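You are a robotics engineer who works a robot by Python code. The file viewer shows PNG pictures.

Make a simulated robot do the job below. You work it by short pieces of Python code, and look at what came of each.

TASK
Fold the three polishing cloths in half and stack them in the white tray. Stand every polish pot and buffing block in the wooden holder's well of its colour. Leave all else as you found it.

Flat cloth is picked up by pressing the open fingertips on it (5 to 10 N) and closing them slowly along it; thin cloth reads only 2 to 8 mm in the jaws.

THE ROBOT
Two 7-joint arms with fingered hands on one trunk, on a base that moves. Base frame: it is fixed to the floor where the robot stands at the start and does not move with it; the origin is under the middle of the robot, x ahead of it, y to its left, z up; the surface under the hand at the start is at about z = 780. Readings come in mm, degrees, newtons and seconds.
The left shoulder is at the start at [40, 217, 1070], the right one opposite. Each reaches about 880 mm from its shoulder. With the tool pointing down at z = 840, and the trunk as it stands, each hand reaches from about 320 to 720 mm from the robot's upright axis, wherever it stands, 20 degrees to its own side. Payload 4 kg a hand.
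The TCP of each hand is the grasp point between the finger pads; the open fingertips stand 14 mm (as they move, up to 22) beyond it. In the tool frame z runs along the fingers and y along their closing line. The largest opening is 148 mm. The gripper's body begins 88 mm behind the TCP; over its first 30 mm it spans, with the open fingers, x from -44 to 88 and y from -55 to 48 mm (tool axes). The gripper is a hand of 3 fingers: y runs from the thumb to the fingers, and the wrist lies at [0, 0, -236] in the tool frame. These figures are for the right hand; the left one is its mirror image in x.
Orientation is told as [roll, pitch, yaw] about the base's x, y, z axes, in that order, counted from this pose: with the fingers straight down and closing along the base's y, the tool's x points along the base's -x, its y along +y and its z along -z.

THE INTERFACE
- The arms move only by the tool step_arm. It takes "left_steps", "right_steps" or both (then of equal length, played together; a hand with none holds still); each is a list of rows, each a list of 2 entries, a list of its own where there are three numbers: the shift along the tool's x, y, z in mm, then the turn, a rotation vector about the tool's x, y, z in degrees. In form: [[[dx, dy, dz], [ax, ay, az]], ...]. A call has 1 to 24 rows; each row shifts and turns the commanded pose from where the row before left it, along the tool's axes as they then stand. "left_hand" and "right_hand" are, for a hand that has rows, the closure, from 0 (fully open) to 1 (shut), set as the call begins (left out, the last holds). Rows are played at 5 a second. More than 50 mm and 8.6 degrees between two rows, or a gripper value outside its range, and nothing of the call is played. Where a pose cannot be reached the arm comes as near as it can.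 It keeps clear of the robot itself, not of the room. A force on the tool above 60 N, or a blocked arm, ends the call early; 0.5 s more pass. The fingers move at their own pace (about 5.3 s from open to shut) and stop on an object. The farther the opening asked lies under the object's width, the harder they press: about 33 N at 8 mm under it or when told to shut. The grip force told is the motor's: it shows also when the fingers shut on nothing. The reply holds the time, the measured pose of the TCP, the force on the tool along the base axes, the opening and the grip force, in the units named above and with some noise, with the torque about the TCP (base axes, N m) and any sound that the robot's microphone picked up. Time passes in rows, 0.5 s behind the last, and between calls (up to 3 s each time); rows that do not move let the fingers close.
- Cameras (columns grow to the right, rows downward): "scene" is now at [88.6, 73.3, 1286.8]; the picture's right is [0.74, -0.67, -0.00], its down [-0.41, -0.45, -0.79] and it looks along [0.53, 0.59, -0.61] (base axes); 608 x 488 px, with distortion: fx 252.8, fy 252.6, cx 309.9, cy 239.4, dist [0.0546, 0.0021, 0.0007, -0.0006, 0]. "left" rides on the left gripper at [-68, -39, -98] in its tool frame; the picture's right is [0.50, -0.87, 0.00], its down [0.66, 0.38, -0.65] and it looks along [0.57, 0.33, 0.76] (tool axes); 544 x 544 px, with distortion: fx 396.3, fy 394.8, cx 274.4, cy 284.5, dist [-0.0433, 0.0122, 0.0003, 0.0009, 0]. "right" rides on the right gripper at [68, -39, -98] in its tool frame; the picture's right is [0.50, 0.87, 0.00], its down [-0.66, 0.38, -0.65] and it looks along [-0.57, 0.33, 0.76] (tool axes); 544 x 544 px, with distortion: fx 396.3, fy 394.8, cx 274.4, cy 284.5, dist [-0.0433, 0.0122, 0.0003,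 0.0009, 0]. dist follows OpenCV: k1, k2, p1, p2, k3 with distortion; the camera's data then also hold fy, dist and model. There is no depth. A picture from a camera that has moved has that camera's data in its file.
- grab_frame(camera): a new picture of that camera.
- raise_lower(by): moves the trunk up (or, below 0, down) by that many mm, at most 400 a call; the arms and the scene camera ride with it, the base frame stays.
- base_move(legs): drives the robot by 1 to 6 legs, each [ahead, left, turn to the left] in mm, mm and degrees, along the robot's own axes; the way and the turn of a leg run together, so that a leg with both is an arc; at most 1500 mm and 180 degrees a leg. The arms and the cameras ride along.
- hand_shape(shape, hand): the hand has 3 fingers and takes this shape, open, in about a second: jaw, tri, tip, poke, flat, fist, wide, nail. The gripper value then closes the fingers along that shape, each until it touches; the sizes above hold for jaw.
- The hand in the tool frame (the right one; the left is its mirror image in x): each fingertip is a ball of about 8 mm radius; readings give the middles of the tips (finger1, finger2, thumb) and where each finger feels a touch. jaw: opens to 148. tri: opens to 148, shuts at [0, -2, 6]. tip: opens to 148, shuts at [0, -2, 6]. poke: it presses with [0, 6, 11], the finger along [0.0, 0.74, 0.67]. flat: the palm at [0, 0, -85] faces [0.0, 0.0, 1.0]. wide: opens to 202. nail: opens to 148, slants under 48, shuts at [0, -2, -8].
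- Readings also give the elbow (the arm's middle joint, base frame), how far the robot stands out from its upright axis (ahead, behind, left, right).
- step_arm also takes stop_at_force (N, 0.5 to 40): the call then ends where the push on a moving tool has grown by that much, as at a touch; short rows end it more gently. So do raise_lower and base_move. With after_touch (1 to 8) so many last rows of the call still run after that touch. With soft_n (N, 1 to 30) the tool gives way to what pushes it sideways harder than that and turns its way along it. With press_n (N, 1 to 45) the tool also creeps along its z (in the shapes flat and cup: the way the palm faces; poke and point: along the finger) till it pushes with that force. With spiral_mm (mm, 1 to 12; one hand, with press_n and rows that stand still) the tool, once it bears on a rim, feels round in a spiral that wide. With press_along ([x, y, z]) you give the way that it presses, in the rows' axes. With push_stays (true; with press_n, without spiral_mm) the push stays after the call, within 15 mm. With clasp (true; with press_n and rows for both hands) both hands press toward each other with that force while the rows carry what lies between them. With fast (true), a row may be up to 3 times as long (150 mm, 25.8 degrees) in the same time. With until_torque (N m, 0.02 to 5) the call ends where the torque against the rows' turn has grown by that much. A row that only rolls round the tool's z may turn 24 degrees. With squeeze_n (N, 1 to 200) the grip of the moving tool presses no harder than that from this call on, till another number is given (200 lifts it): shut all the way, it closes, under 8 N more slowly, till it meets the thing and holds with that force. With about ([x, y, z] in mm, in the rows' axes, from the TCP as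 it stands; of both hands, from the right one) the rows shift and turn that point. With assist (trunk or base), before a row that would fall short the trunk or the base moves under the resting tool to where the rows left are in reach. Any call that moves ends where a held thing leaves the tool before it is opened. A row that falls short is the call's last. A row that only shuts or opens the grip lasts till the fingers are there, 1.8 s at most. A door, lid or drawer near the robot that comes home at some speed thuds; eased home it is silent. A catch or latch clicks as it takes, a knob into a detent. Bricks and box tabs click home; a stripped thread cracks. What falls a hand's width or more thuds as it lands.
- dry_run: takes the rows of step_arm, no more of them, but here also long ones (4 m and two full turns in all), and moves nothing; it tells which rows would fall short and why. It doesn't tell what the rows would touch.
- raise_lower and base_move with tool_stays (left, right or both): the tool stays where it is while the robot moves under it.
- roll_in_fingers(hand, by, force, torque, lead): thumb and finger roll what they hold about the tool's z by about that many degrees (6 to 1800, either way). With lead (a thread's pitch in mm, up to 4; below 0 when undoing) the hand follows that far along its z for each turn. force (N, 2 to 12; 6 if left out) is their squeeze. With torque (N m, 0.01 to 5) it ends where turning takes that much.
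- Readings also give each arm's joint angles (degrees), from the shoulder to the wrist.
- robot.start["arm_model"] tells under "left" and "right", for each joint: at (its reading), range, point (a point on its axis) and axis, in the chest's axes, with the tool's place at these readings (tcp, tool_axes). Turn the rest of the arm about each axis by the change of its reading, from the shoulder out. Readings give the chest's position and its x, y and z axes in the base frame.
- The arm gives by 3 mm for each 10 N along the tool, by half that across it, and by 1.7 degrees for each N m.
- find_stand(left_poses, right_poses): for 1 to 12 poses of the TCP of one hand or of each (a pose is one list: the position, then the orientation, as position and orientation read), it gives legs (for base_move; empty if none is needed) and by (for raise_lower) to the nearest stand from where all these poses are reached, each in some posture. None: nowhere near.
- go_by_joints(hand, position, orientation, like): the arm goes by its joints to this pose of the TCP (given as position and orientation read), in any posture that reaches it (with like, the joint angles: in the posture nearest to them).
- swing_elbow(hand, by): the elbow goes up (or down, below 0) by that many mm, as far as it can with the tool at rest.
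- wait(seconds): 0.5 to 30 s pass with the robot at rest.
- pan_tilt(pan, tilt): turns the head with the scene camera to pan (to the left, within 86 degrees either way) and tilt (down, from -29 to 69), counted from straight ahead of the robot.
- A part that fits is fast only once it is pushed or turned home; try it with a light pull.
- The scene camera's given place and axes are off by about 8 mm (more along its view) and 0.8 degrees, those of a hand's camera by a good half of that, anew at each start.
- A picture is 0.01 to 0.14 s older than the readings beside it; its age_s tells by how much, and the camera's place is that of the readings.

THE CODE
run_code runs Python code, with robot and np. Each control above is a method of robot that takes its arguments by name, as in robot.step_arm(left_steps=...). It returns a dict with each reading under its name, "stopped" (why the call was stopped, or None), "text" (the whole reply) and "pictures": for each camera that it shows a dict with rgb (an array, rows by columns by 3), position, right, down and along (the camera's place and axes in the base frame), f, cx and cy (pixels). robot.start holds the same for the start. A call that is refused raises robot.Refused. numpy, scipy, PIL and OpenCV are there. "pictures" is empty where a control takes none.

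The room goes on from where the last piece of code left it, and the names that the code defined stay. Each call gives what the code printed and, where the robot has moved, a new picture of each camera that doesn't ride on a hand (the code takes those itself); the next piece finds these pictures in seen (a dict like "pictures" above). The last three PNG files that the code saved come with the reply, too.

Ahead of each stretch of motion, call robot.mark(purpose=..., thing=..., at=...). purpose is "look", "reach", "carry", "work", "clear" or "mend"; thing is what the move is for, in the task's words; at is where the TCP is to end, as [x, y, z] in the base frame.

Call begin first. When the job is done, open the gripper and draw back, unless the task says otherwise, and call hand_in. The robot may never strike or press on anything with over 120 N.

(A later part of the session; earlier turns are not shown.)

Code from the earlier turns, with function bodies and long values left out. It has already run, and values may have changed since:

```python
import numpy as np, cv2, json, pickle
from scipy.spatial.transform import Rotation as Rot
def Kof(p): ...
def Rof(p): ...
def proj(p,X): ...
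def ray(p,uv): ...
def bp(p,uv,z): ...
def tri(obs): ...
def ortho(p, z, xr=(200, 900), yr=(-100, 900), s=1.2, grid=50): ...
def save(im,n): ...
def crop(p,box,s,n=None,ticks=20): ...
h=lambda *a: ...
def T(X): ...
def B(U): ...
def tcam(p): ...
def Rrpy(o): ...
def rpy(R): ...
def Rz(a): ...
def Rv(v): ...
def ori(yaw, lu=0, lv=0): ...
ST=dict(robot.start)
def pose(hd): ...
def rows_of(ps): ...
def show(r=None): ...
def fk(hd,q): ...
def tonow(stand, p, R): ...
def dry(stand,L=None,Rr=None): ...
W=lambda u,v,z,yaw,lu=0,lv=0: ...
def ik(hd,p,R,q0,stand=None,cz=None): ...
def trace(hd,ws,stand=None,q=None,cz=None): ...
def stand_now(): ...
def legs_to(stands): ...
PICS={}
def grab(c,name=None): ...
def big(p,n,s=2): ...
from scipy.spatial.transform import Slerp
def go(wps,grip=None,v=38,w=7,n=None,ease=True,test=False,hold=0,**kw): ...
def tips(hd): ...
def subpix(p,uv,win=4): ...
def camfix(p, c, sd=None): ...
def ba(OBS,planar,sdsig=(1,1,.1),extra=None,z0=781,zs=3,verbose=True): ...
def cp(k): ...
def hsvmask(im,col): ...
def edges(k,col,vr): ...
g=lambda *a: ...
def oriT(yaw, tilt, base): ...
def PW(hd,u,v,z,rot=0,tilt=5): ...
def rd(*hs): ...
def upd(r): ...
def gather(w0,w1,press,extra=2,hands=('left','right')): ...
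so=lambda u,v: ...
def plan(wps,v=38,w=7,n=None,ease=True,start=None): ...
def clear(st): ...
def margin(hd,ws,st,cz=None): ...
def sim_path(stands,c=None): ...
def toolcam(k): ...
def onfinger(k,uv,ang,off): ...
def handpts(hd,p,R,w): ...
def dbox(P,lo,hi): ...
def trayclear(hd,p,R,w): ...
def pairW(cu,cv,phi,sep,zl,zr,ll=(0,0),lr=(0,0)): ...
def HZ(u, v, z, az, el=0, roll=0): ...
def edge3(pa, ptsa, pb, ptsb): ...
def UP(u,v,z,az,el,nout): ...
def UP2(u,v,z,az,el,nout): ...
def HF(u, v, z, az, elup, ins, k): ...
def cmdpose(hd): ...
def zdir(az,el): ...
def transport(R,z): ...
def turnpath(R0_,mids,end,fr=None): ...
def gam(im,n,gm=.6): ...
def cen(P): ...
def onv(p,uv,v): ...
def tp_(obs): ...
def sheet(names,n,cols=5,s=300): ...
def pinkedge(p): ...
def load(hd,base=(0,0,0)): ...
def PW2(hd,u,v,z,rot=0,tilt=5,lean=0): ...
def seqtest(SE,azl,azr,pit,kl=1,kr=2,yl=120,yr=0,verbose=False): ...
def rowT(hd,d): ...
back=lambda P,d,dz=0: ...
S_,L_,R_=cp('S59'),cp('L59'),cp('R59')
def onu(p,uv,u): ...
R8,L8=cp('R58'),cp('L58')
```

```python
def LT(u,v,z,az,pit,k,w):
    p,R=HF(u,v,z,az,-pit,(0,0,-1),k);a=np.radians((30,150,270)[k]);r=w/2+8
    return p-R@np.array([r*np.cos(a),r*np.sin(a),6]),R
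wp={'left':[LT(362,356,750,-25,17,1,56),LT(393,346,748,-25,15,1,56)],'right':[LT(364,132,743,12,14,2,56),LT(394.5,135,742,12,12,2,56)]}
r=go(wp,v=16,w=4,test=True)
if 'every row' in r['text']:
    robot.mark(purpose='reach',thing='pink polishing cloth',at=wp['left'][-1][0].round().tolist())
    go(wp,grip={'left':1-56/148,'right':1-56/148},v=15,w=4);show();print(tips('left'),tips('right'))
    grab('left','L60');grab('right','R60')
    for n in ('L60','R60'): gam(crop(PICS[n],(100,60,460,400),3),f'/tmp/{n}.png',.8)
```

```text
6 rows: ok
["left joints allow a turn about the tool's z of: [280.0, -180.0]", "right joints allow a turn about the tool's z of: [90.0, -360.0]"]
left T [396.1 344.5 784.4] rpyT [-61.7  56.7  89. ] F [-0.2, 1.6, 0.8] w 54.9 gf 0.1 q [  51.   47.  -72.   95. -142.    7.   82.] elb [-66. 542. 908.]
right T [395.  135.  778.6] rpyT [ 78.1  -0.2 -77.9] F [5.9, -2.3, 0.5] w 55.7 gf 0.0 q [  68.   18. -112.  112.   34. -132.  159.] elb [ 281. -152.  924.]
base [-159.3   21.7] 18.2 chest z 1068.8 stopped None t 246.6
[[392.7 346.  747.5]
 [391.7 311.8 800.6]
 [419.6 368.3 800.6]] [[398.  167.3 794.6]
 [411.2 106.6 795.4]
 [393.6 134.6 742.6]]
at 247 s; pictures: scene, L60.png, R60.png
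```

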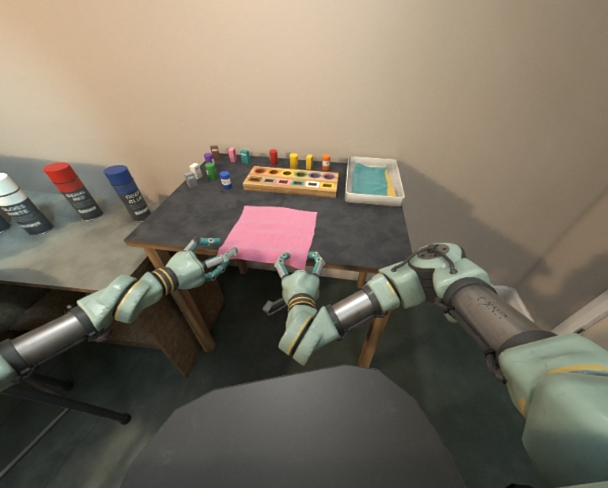

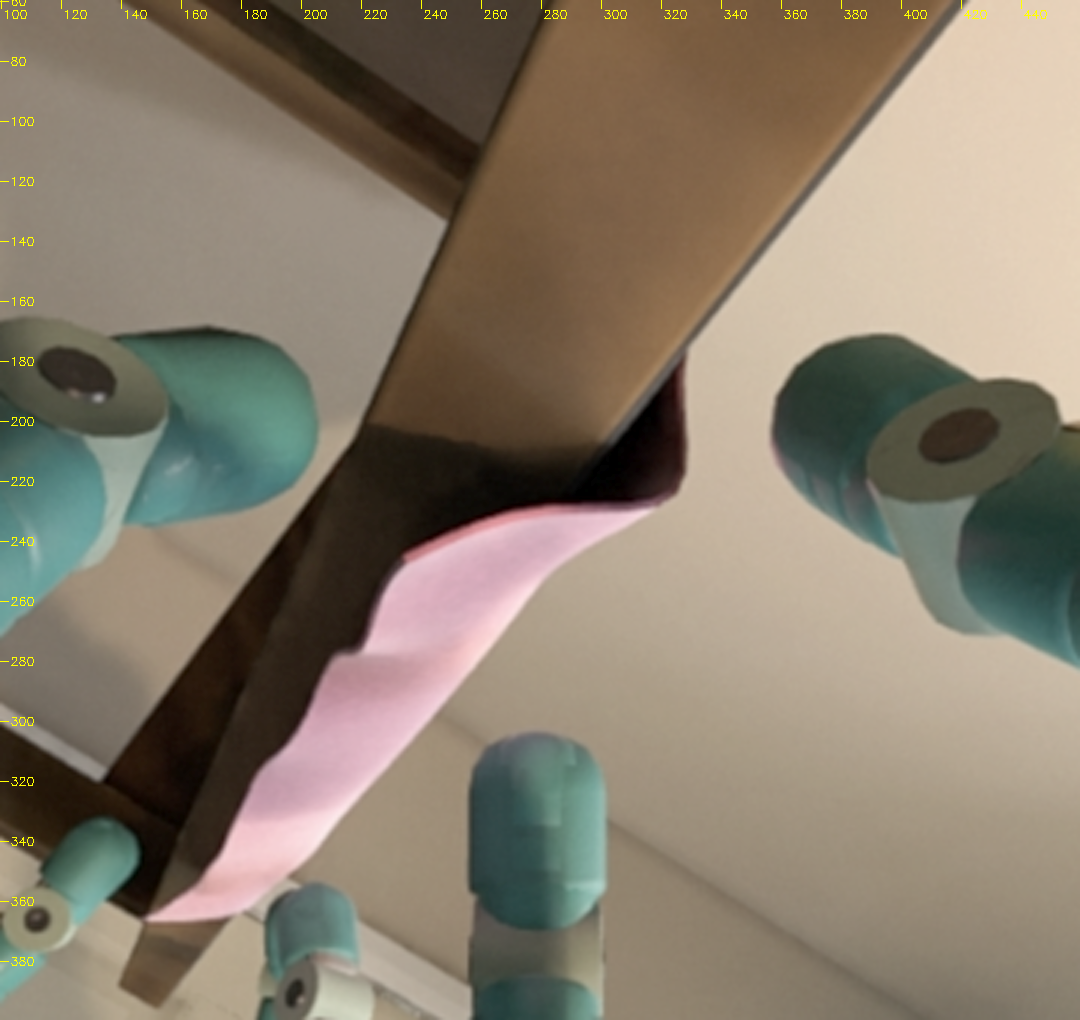

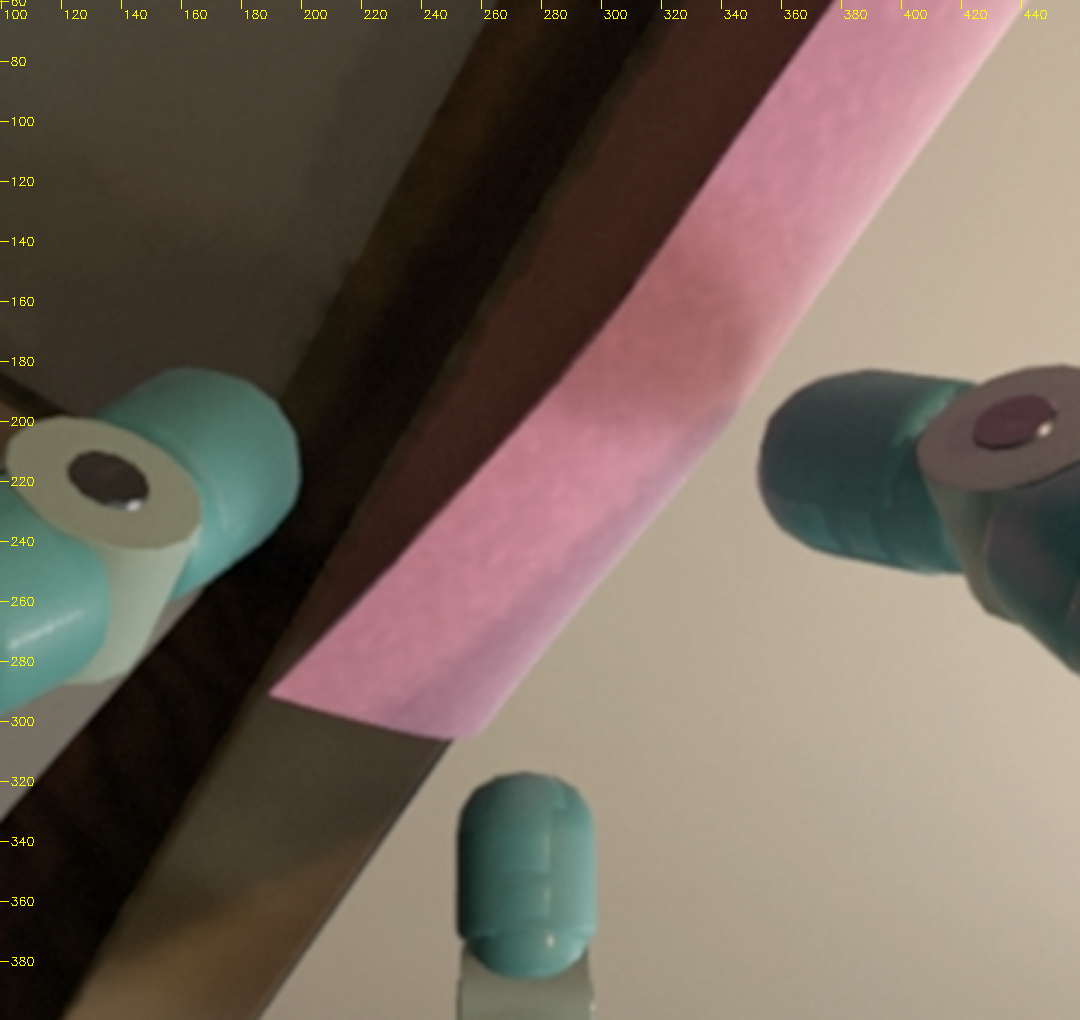

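```python
L6,R6=cp('L60'),cp('R60')
print('left corner',tp_([(L6,(234,246)),(L_,(268,145.5))]))
print('right corner',tp_([(R6,(189,290.5)),(R_,(216.5,194.5))]),tp_([(R6,(189,290.5)),(L6,(148,365.5))]),tp_([(R6,(189,290.5)),(R8,(201.5,108))]))
edge3(R6,[(235,243),(285,190),(310,157)],R8,[(201.5,108),(280,138),(345,163),(430,173),(543,178)])
edge3(R6,[(235,243),(285,190),(310,157)],R_,[(216.5,194.5),(250,161),(300,110),(330,70)])
print('edge');edge3(R6,[(250,307),(220,350),(186,398)],R8,[(0,182),(100,190),(188,197),(260,203)])
edge3(R6,[(181,295),(150,350)],R8,[(0,150),(100,159),(192,167),(260,173)])
for hd,p in (('right',R6),('left',L6)): print(proj(p,B(tips(hd))).round(1).tolist())
print(proj(L6,B(tips('right'))).round(1).tolist())
```

```text
left corner (array([379.3, 363.9, 770.7]), [0.1, 0.1])
right corner (array([384.1, 121.2, 756.9]), [0.3, 0.3]) (array([390.2, 117.9, 758.6]), [1.6, 1.6]) (array([382.8, 120.1, 757. ]), [1.9, 1.9])
[386.5 141.3 761.4] [0.0, 0.0]
[390.3 161.2 765.5] [0.0, 0.0]
[391.6 172.3 766.5] [0.0, 0.0]
[384.1 142.2 761.3] [0.0, 0.0]
[385.2 162.2 765.2] [0.0, 0.0]
[388.5 172.5 766.2] [0.1, 0.1]
edge
[403.4 117.1 778.3] [0.0, 0.0]
[403.8  94.4 778.3] [0.1, 0.1]
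[404.2  65.3 778. ] [0.0, 0.0]
[404.  106.7 755.2] [0.1, 0.1]
[404.   78.5 755.6] [0.0, 0.0]
[[377.3, 220.5], [276.4, 339.1], [175.0, 221.0]]
[[173.9, 198.7], [278.3, 324.9], [385.0, 198.8]]
[[201.4, 368.5], [196.6, 368.1], [132.4, 345.8]]
at 247 s; pictures: none, as the robot has not moved
```

```python
robot.mark(purpose='work',thing='pink polishing cloth',at=LT(391.5,346,778.5,-25,15,1,0)[0].round().tolist())
wp={'left':[LT(393,346,768,-25,15,1,28)],'right':[LT(394.5,135,765,12,12,2,28)]}
go(wp,grip={'left':1-28/148,'right':1-28/148},n=5,ease=False);show();print(tips('left'),tips('right'))
grab('left','L61');grab('right','R61')
gam(np.hstack([crop(PICS[n],(140,120,420,400),2.8) for n in ('L61','R61')]),'/tmp/a.png',.8)
```

```text
STOPPED stopped in row 5 (left hand): the held thing left the tool; the commanded pose is now the measured one
["left joints allow a turn about the tool's z of: [280.0, -180.0]", "right joints allow a turn about the tool's z of: [90.0, -360.0]", 'stopped in row 5 (left hand): the held thing left the tool; the commanded pose is now the measured one']
left T [392.8 345.5 790.3] rpyT [-61.6  56.7  89.6] F [0.1, 1.9, 0.0] w 27.4 gf 0.1 q [  50.   48.  -70.   97. -143.    9.   82.] elb [-71. 543. 907.]
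right T [394.1 134.8 787.5] rpyT [ 78.    0.3 -77.9] F [6.0, -2.4, 0.6] w 28.3 gf 0.1 q [  63.   20. -104.  113.   28. -130.  150.] elb [ 270. -167.  901.]
base [-159.3   21.7] 18.2 chest z 1068.7 stopped stopped in row 5 (left hand): the held thing left the tool; the commanded pose is now the measured one t 248.1
[[392.4 345.7 768.7]
 [393.  326.9 798.3]
 [408.5 358.5 798.8]] [[397.4 154.7 797.1]
 [406.4 118.  796.4]
 [394.6 135.1 764.8]]
at 248 s; pictures: scene, a.png
```

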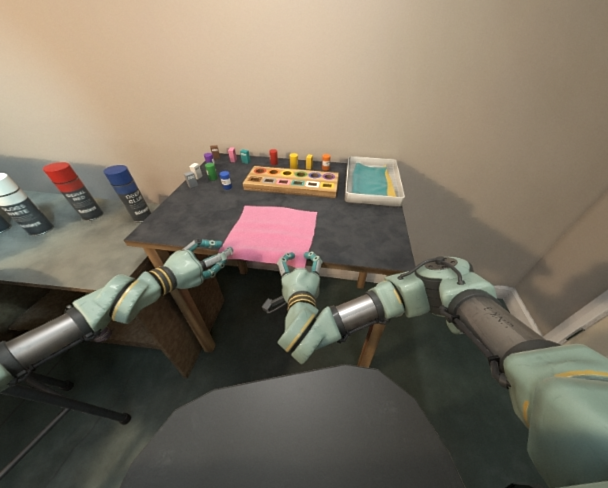

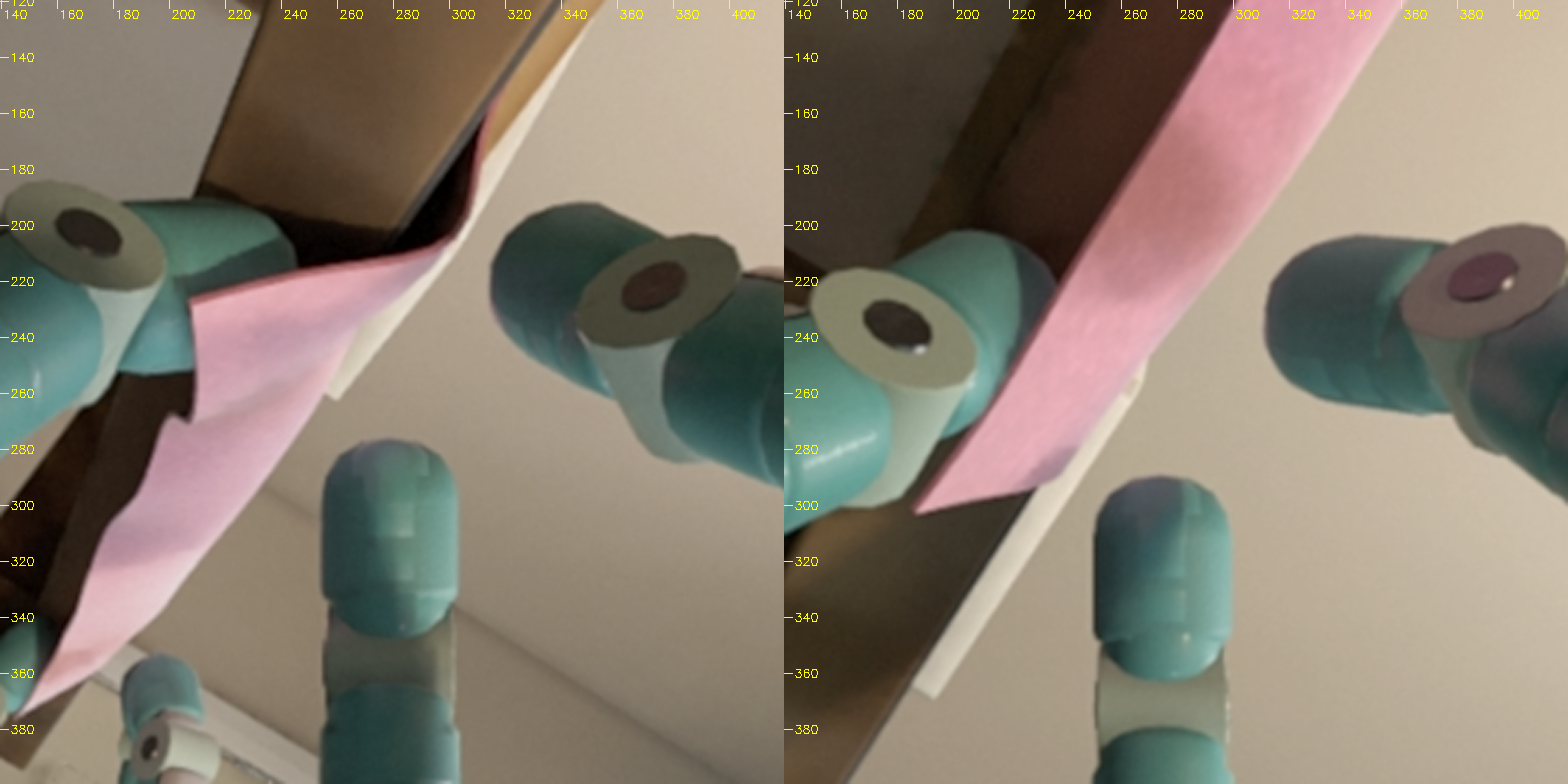

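```python
wp={'left':[LT(392.5,346,779.5,-25,15,1,0)],'right':[LT(393.5,135,778,12,12,2,0)]}
go(wp,grip={'left':1.0,'right':1.0},n=5,ease=False,hold=2,squeeze_n=15);show();print(tips('left'),tips('right'),ST['left_fingertips'],ST['right_fingertips'])
grab('left','L62');grab('right','R62')
gam(np.hstack([crop(PICS[n],(140,120,420,400),2.8) for n in ('L62','R62')]),'/tmp/a.png',.8)
```

```text
["left joints allow a turn about the tool's z of: [280.0, -190.0]", "right joints allow a turn about the tool's z of: [90.0, -360.0]"]
left T [389.4 348.1 788.9] rpyT [-61.6  56.8  89.6] F [0.2, 2.1, 1.8] w 0.0 gf 14.8 q [  50.   48.  -70.   97. -143.    8.   82.] elb [-74. 544. 907.]
right T [389.7 133.9 787.1] rpyT [ 78.    0.3 -77.9] F [6.4, -2.5, 0.5] w 0.0 gf 7.1 q [  60.   20. -102.  114.   26. -130.  148.] elb [ 264. -171.  890.]
base [-159.3   21.7] 18.2 chest z 1068.6 stopped None t 250.2
[[394.3 345.3 776.1]
 [394.8 338.2 790.8]
 [398.7 348.6 789.4]] [[395.2 142.2 791.4]
 [398.6 129.3 790.9]
 [394.9 135.8 779.1]] [[-9.2, 5.9, 8.7], [7.0, 3.7, 8.2], [0.1, -5.1, 7.8]] [[6.9, 5.7, 6.1], [-6.4, 5.4, 6.8], [0.7, -6.7, 7.1]]
at 251 s; pictures: scene, a.png
```

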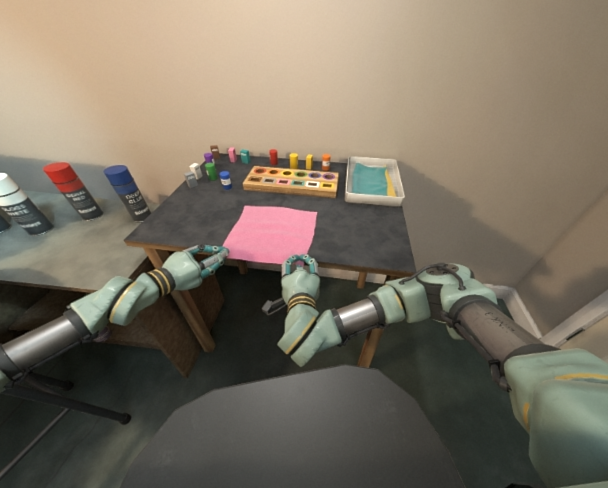

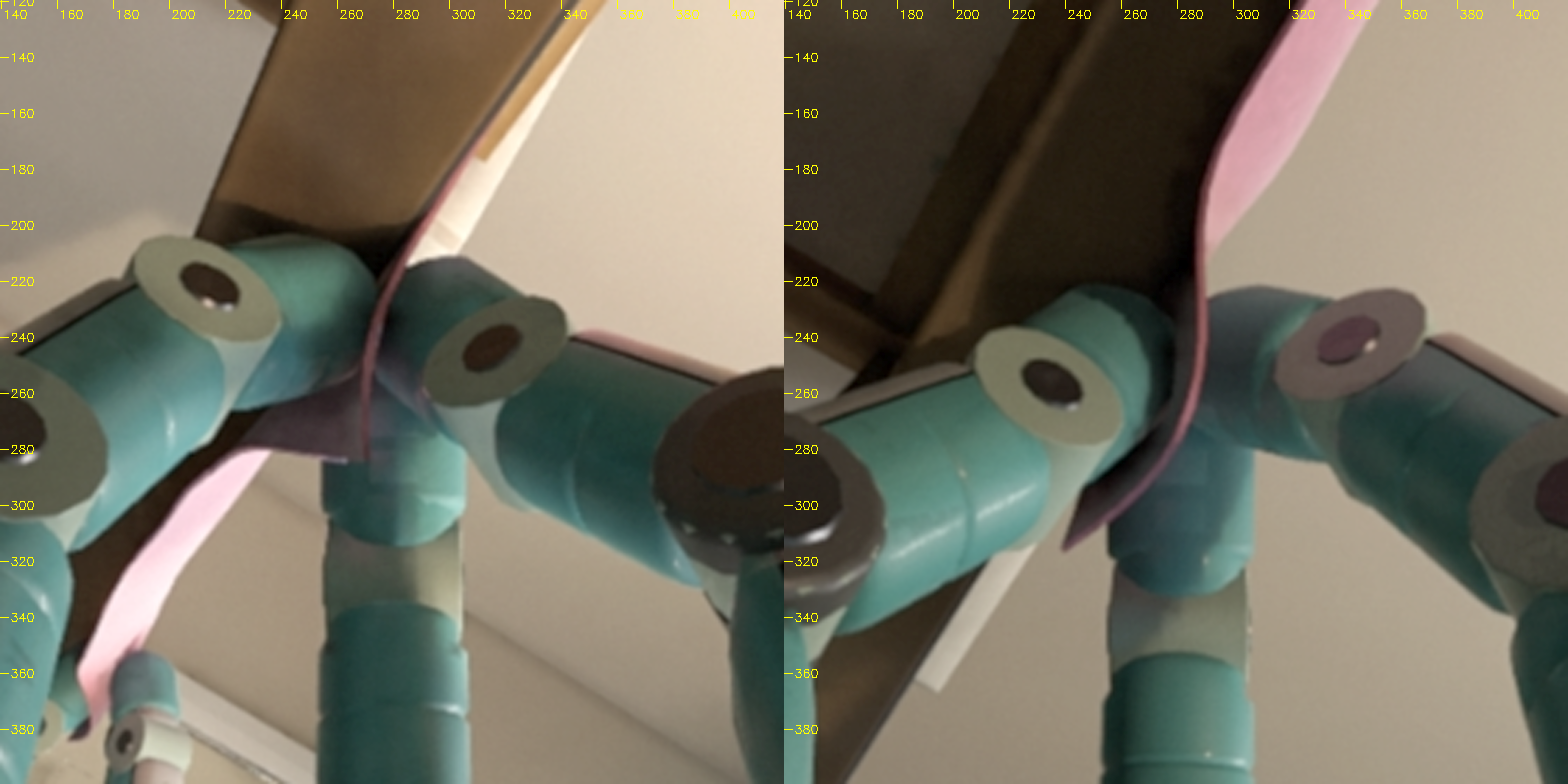

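```python
STY=(322,-428,50)
def atc(c,R): return B(c)-6.5*R[:,2],R
endL=tonow(STY,*W(729,-137,1090,212,-8,-8));endR=tonow(STY,*W(935,-137,1090,0,-15,-12))
cL,cR=T(endL[0]+6.5*endL[1][:,2]),T(endR[0]+6.5*endR[1][:,2]);cE=(cL+cR)/2;aE=np.degrees(np.arctan2(*(cL-cR)[1::-1]));print(cE,aE,np.linalg.norm(cL-cR))
def pr(c,a,sep=207): e=np.array([np.cos(np.radians(a)),np.sin(np.radians(a)),0])*sep/2;return np.array(c)+e,np.array(c)-e
RL0,RR0=pose('left')[1],pose('right')[1]
RL1=HF(0,0,0,-24,-50,(0,0,-1),1)[1];RR1=HF(0,0,0,12,-50,(0,0,-1),2)[1]
sl=lambda A,B_,t:Slerp([0,1],Rot.from_matrix([A,B_]))(t).as_matrix()
keys=[((398,240,845),90,sl(RL0,RL1,.3),sl(RR0,RR1,.3)),((425,238,970),90,RL1,RR1),((432,190,1060),104,sl(RL1,endL[1],.35),sl(RR1,endR[1],.35)),((432,95,1082),126,sl(RL1,endL[1],.68),sl(RR1,endR[1],.68))]
wp={'left':[atc(pr(c,a)[0],A) for c,a,A,B_ in keys]+[endL],'right':[atc(pr(c,a)[1],B_) for c,a,A,B_ in keys]+[endR]}
pl=plan(wp,26,6)
def pairchk(pl,w=0):
    o=[]
    for a,b in zip(pl['left'],pl['right']):
        Pa,ra=handpts('left',*a,w);Pb,rb=handpts('right',*b,w)
        o.append((np.linalg.norm(cen(a)-cen(b)),(np.linalg.norm(Pa[:,None]-Pb[None],axis=2)-ra[:,None]-rb[None]).min()))
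    o=np.array(o);print(len(o),'sep',o[:,0].min().round(1),o[:,0].max().round(1),'clear',o[:,1].min().round())
pairchk(pl)
rest={'left':[tonow(STY,*W(729,-20,945,212,-6,-8)),tonow(STY,*W(729,-110,822,212,0,-18))],'right':[tonow(STY,*W(935,-20,945,0,-15,-13)),tonow(STY,*W(935,-110,822,0,-15,-20))]}
r=robot.dry_run(**{hd+'_steps':rows_of(x[::2]+[x[-1]]+rest[hd]) for hd,x in pl.items()});print(r['text'])
stT=[(20,-180,32),(185,-365,45),STY];print(sim_path(stT),legs_to(stT))
```

```text
[ 429.2    0.6 1083.7] 148.32034807573015 206.76890069162883
24 sep 206.7 210.5 clear 55.0
every row is in reach
left fingertips at the last pose, as now bent (base frame): [[313.0, 162.0, 811.0], [327.0, 169.0, 814.0], [319.0, 175.0, 815.0]]
right fingertips at the last pose, as now bent (base frame): [[516.0, 119.0, 817.0], [528.0, 115.0, 820.0], [520.0, 106.0, 814.0]]
(array([43, 28]), array([ 322., -428.,   50.])) [[77.0, -259.4, 13.8], [14.0, -248.0, 13.0], [46.1, -143.6, 5.0]]
at 255 s; pictures: scene
```

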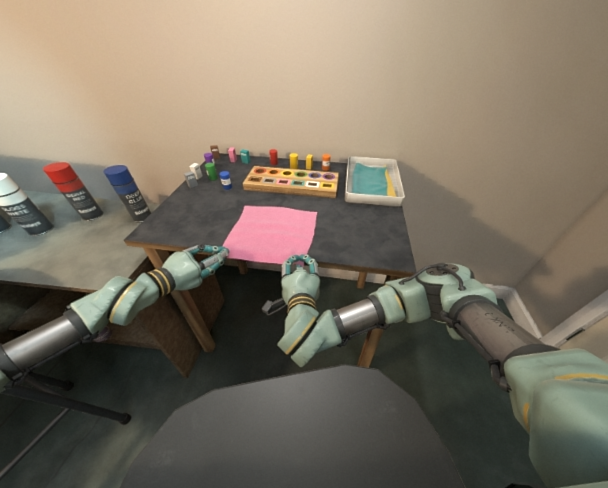

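```python
robot.mark(purpose='carry',thing='pink polishing cloth',at=W(832,-137,1090,0)[0].round().tolist())
go(wp,v=26,w=6);show()
grab('scene','S63');grab('left','L63');grab('right','R63')
big(PICS['S63'],'/tmp/a.png');save(np.hstack([PICS[k]['rgb'] for k in ('L63','R63')]),'/tmp/b.png')
```

```text
["left joints allow a turn about the tool's z of: [280.0, -70.0]", "right joints allow a turn about the tool's z of: [160.0, -230.0]"]
left T [ 338.1   54.6 1089.6] rpyT [ -2.8  11.3 179.6] F [1.7, 0.0, -0.3] w 0.0 gf 14.7 q [ 125.   -8.  -93.   66. -104.  114.  108.] elb [ 113.  257. 1272.]
right T [ 514.7  -52.9 1090.7] rpyT [ 12.  -14.9 -33.4] F [0.4, 0.1, 0.3] w 0.0 gf 14.7 q [ 106.   34.  -70.   72.  133. -141.   50.] elb [ 289. -250. 1168.]
base [-159.3   21.7] 18.2 chest z 1068.5 stopped None t 260.7
at 262 s; pictures: scene, a.png, b.png
```

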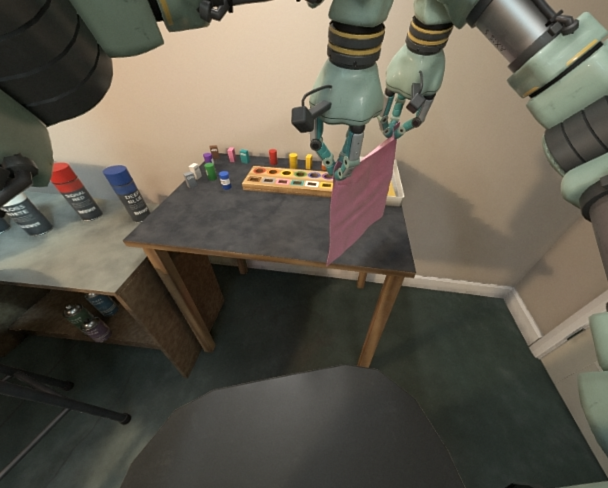

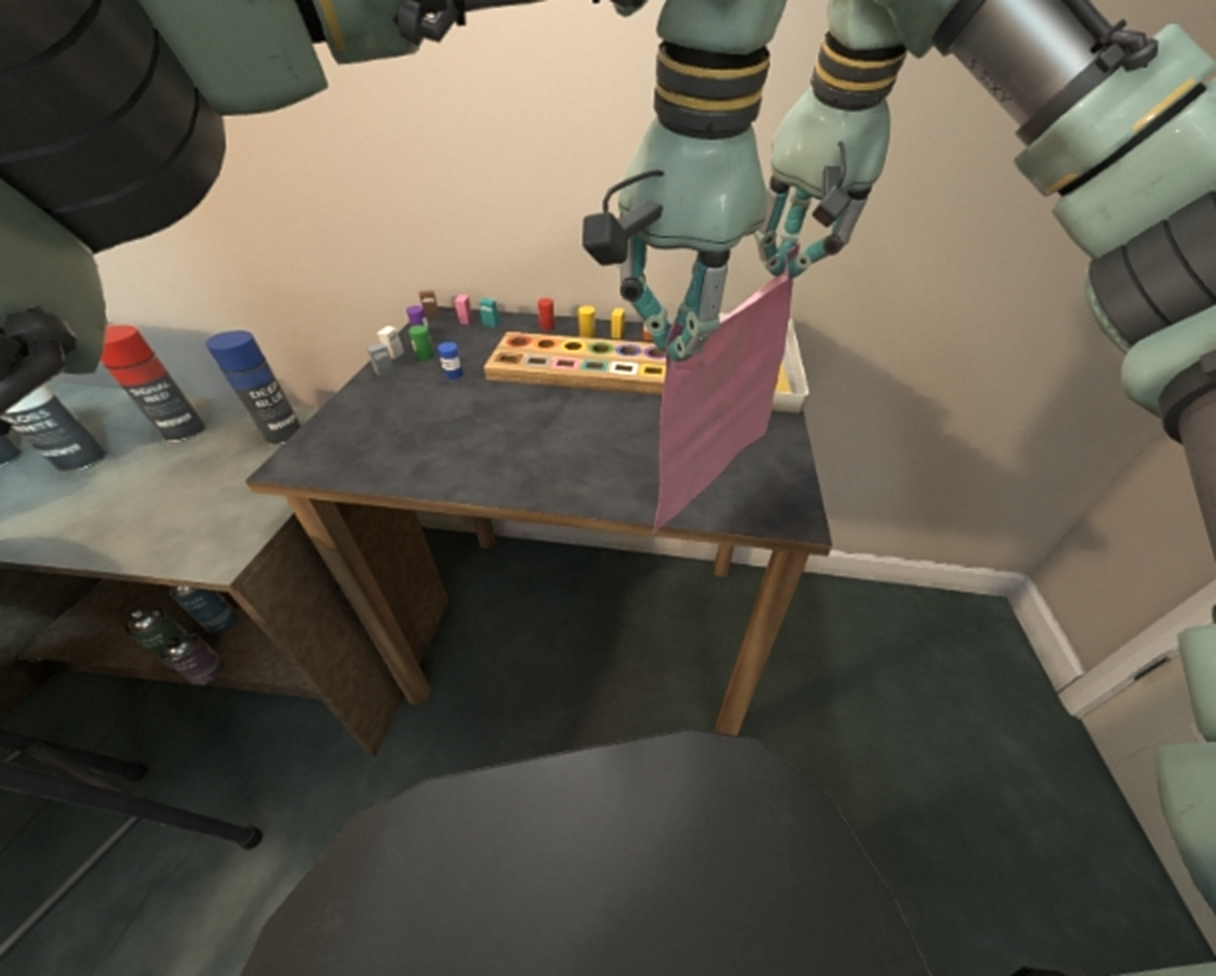

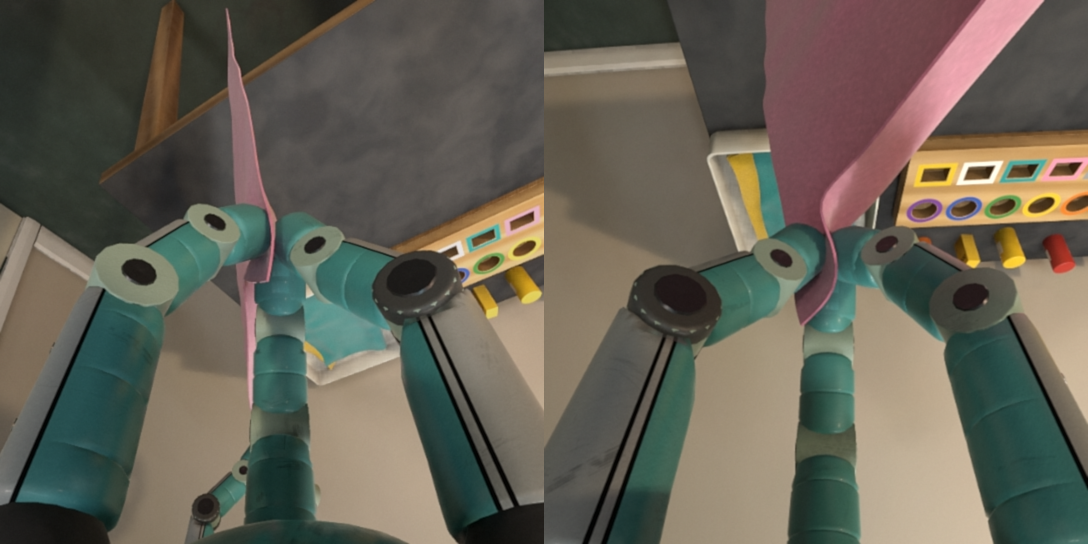

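```python
r=upd(robot.base_move(legs=legs_to(stT)));show()
grab('scene','S64');grab('left','L64');grab('right','R64')
gam(crop(PICS['S64'],(270,110,450,310),5,ticks=10),'/tmp/a.png',.8)
for n in ('L64','R64'): big(PICS[n],f'/tmp/{n}.png')
```

```text
left T [ 723.5 -126.1 1089.9] rpyT [  -2.8   11.3 -148.2] F [0.7, 0.1, -0.2] w 0.0 gf 14.7 q [ 125.   -7.  -93.   66. -104.  114.  108.] elb [ 425.  -75. 1272.]
right T [ 930.  -122.6 1090.9] rpyT [ 12.  -15.   -1.2] F [0.6, 0.9, 0.1] w 0.0 gf 15.5 q [ 106.   34.  -70.   72.  133. -141.   50.] elb [ 846. -410. 1168.]
base [ 322.5 -423.5] 50.9 chest z 1068.5 stopped None t 270.4
at 272 s; pictures: scene, a.png, L64.png, R64.png
```

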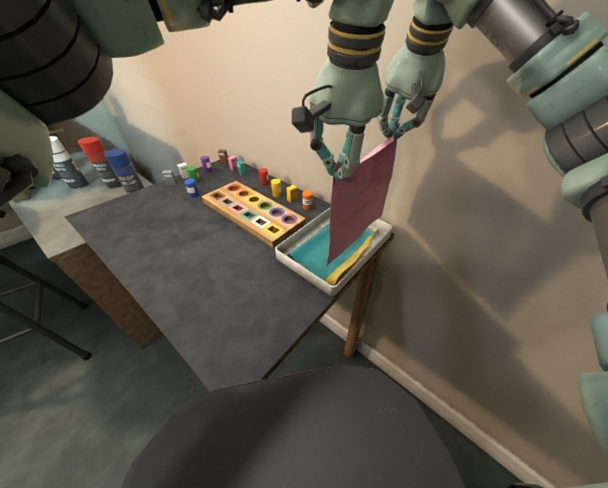

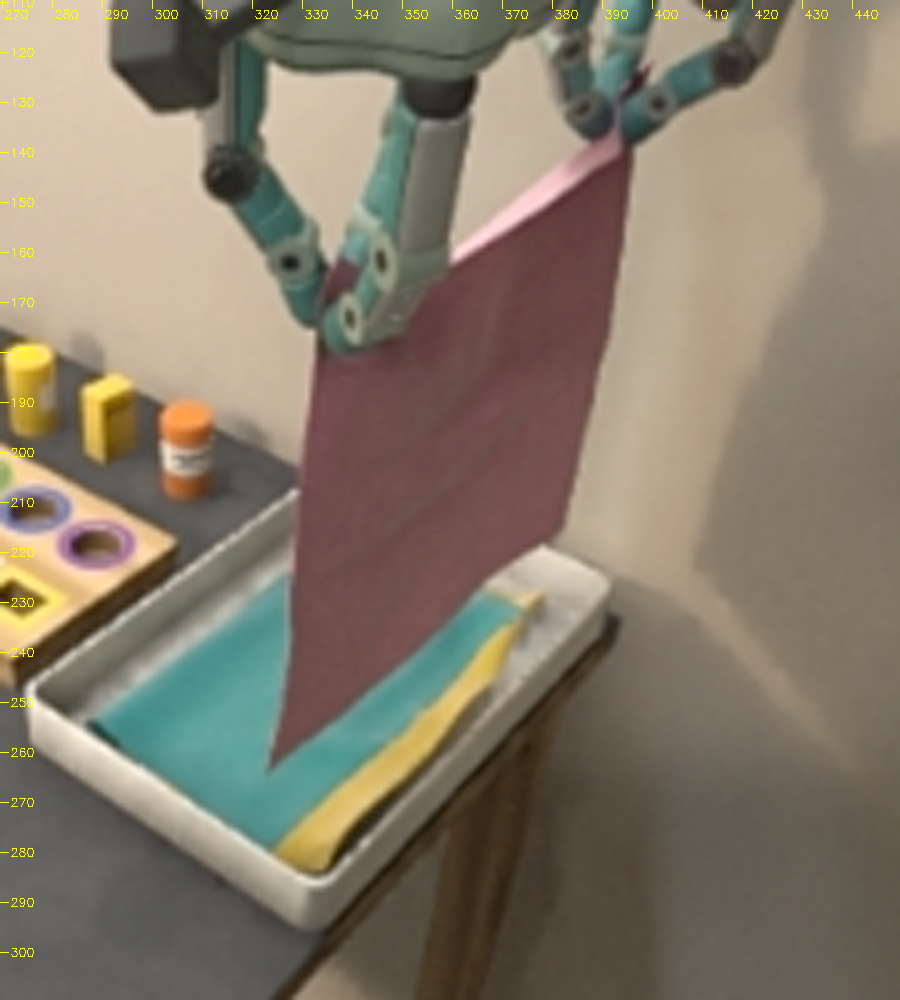

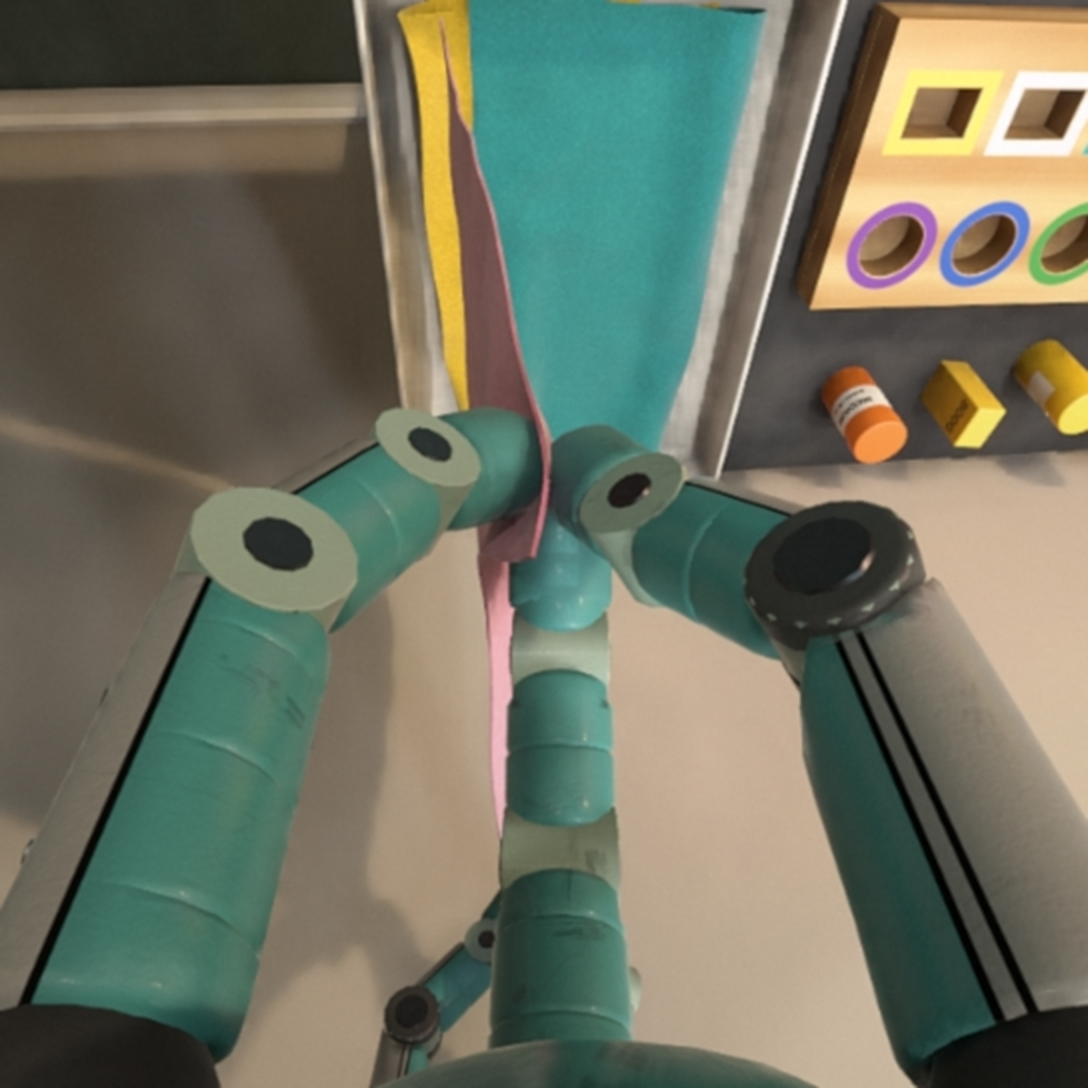

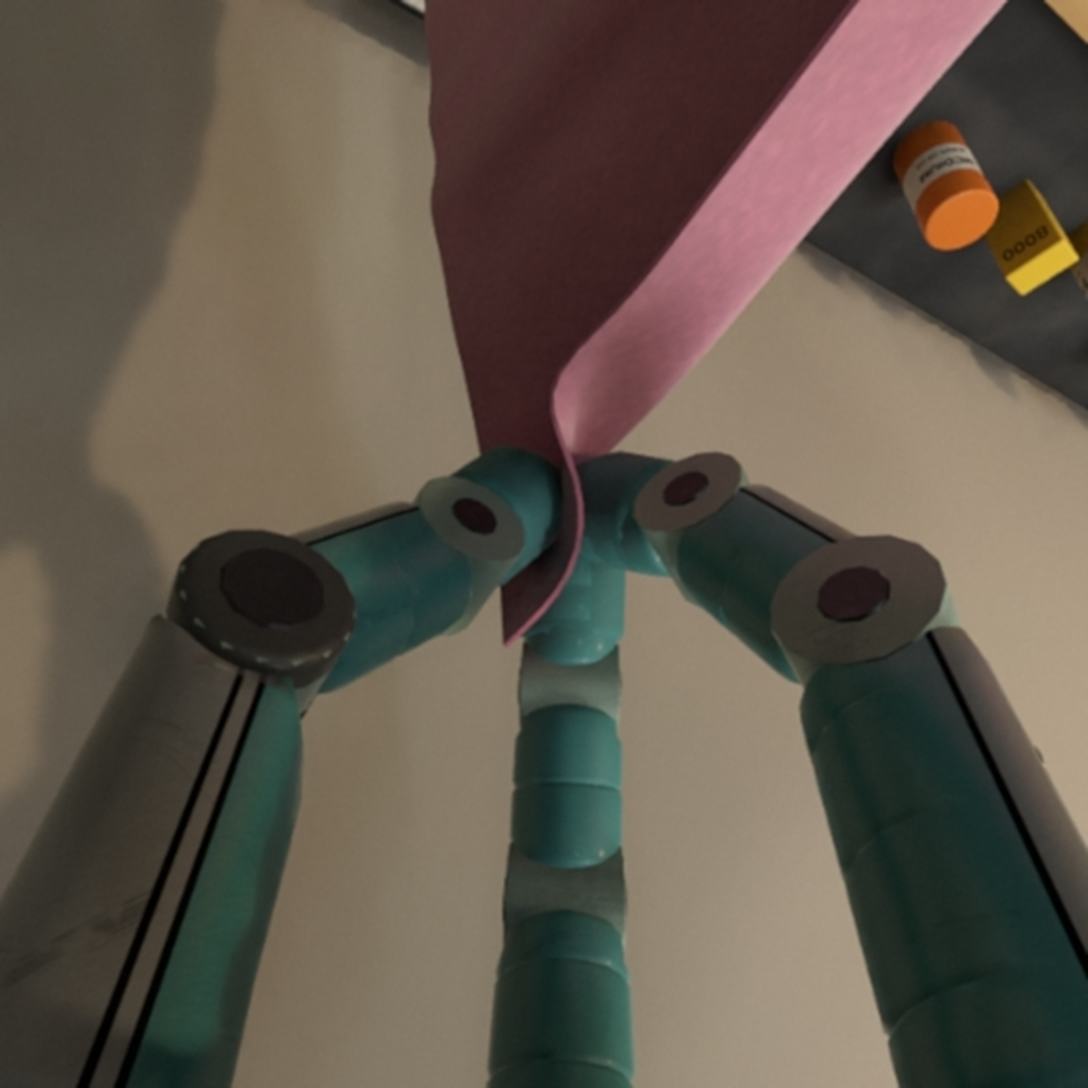

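```python
S_,L_=cp('S64'),cp('L64')
print('near',tp_([(S_,(323,263.7)),(L_,(220.3,9))]))
print('far',[T(bp(S_,(382,214.5),z)).round().tolist() for z in (845,850,855)],[T(bp(S_,uv,850)).round().tolist() for uv in [(340,250),(360,232),(372,221)]])
print('teal top corner',T(bp(L_,(234,-1),792)).round(),'yellow',T(bp(L_,(199,7),791)).round(),'teal fold',[T(bp(L_,uv,793)).round().tolist() for uv in [(383,6),(362,100),(335,205)]],[T(bp(L_,uv,793)).round().tolist() for uv in [(235,50)]])
print('rim',[T(bp(L_,uv,817)).round().tolist() for uv in [(180,2),(200,200),(420,2),(358,235)]])
```

```text
near (array([ 706.1, -131.1,  866.8]), [5.7, 5.7])
far [[977.0, -127.0, 845.0], [970.0, -129.0, 850.0], [963.0, -132.0, 855.0]] [[776.0, -122.0, 850.0], [864.0, -123.0, 850.0], [926.0, -123.0, 850.0]]
teal top corner [ 721. -121.  792.] yellow [ 728. -150.  791.] teal fold [[724.0, 6.0, 793.0], [806.0, 5.0, 793.0], [938.0, -2.0, 793.0]] [[760.0, -122.0, 793.0]]
rim [[718.0, -164.0, 817.0], [903.0, -165.0, 817.0], [715.0, 27.0, 817.0], [969.0, 28.0, 817.0]]
at 272 s; pictures: none, as the robot has not moved
```

```python
path=[(-138,1042),(-112,1019),(-76,983),(-37,936)]
wp={'left':[W(733,v,z,212,-6,-8) for v,z in path],'right':[W(939,v,z,0,-15,-13) for v,z in path]}
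pairchk(plan(wp,13,4))
r=go(wp,v=13,test=True)
if 'every row' in r['text']:
    robot.mark(purpose='work',thing='pink polishing cloth',at=wp['right'][-1][0].round().tolist())
    go(wp,v=13,w=4,hold=0);show()
    grab('scene','S65');grab('left','L65');grab('right','R65')
    gam(crop(PICS['S65'],(250,130,420,310),5,ticks=10),'/tmp/a.png',.8)
    for n in ('L65','R65'): big(PICS[n],f'/tmp/{n}.png')
```

```text
18 sep 206.9 207.3 clear 47.0
17 rows: ok
["left joints allow a turn about the tool's z of: [280.0, -80.0]", "right joints allow a turn about the tool's z of: [140.0, -210.0]"]
left T [733.6 -36.6 935.6] rpyT [  -3.7    9.2 -148.3] F [1.1, -0.3, 0.1] w 0.0 gf 15.0 q [ 108.   -2. -100.   69. -110.  101.  110.] elb [ 432.  -11. 1177.]
right T [940.2 -37.4 935.6] rpyT [ 13.4 -14.9  -1.5] F [0.8, 0.1, 0.5] w 0.0 gf 14.7 q [  86.   26.  -60.   66.  102. -123.   35.] elb [ 834. -351. 1058.]
base [ 322.5 -423.5] 50.9 chest z 1068.0 stopped None t 279.1
at 280 s; pictures: scene, a.png, L65.png, R65.png
```

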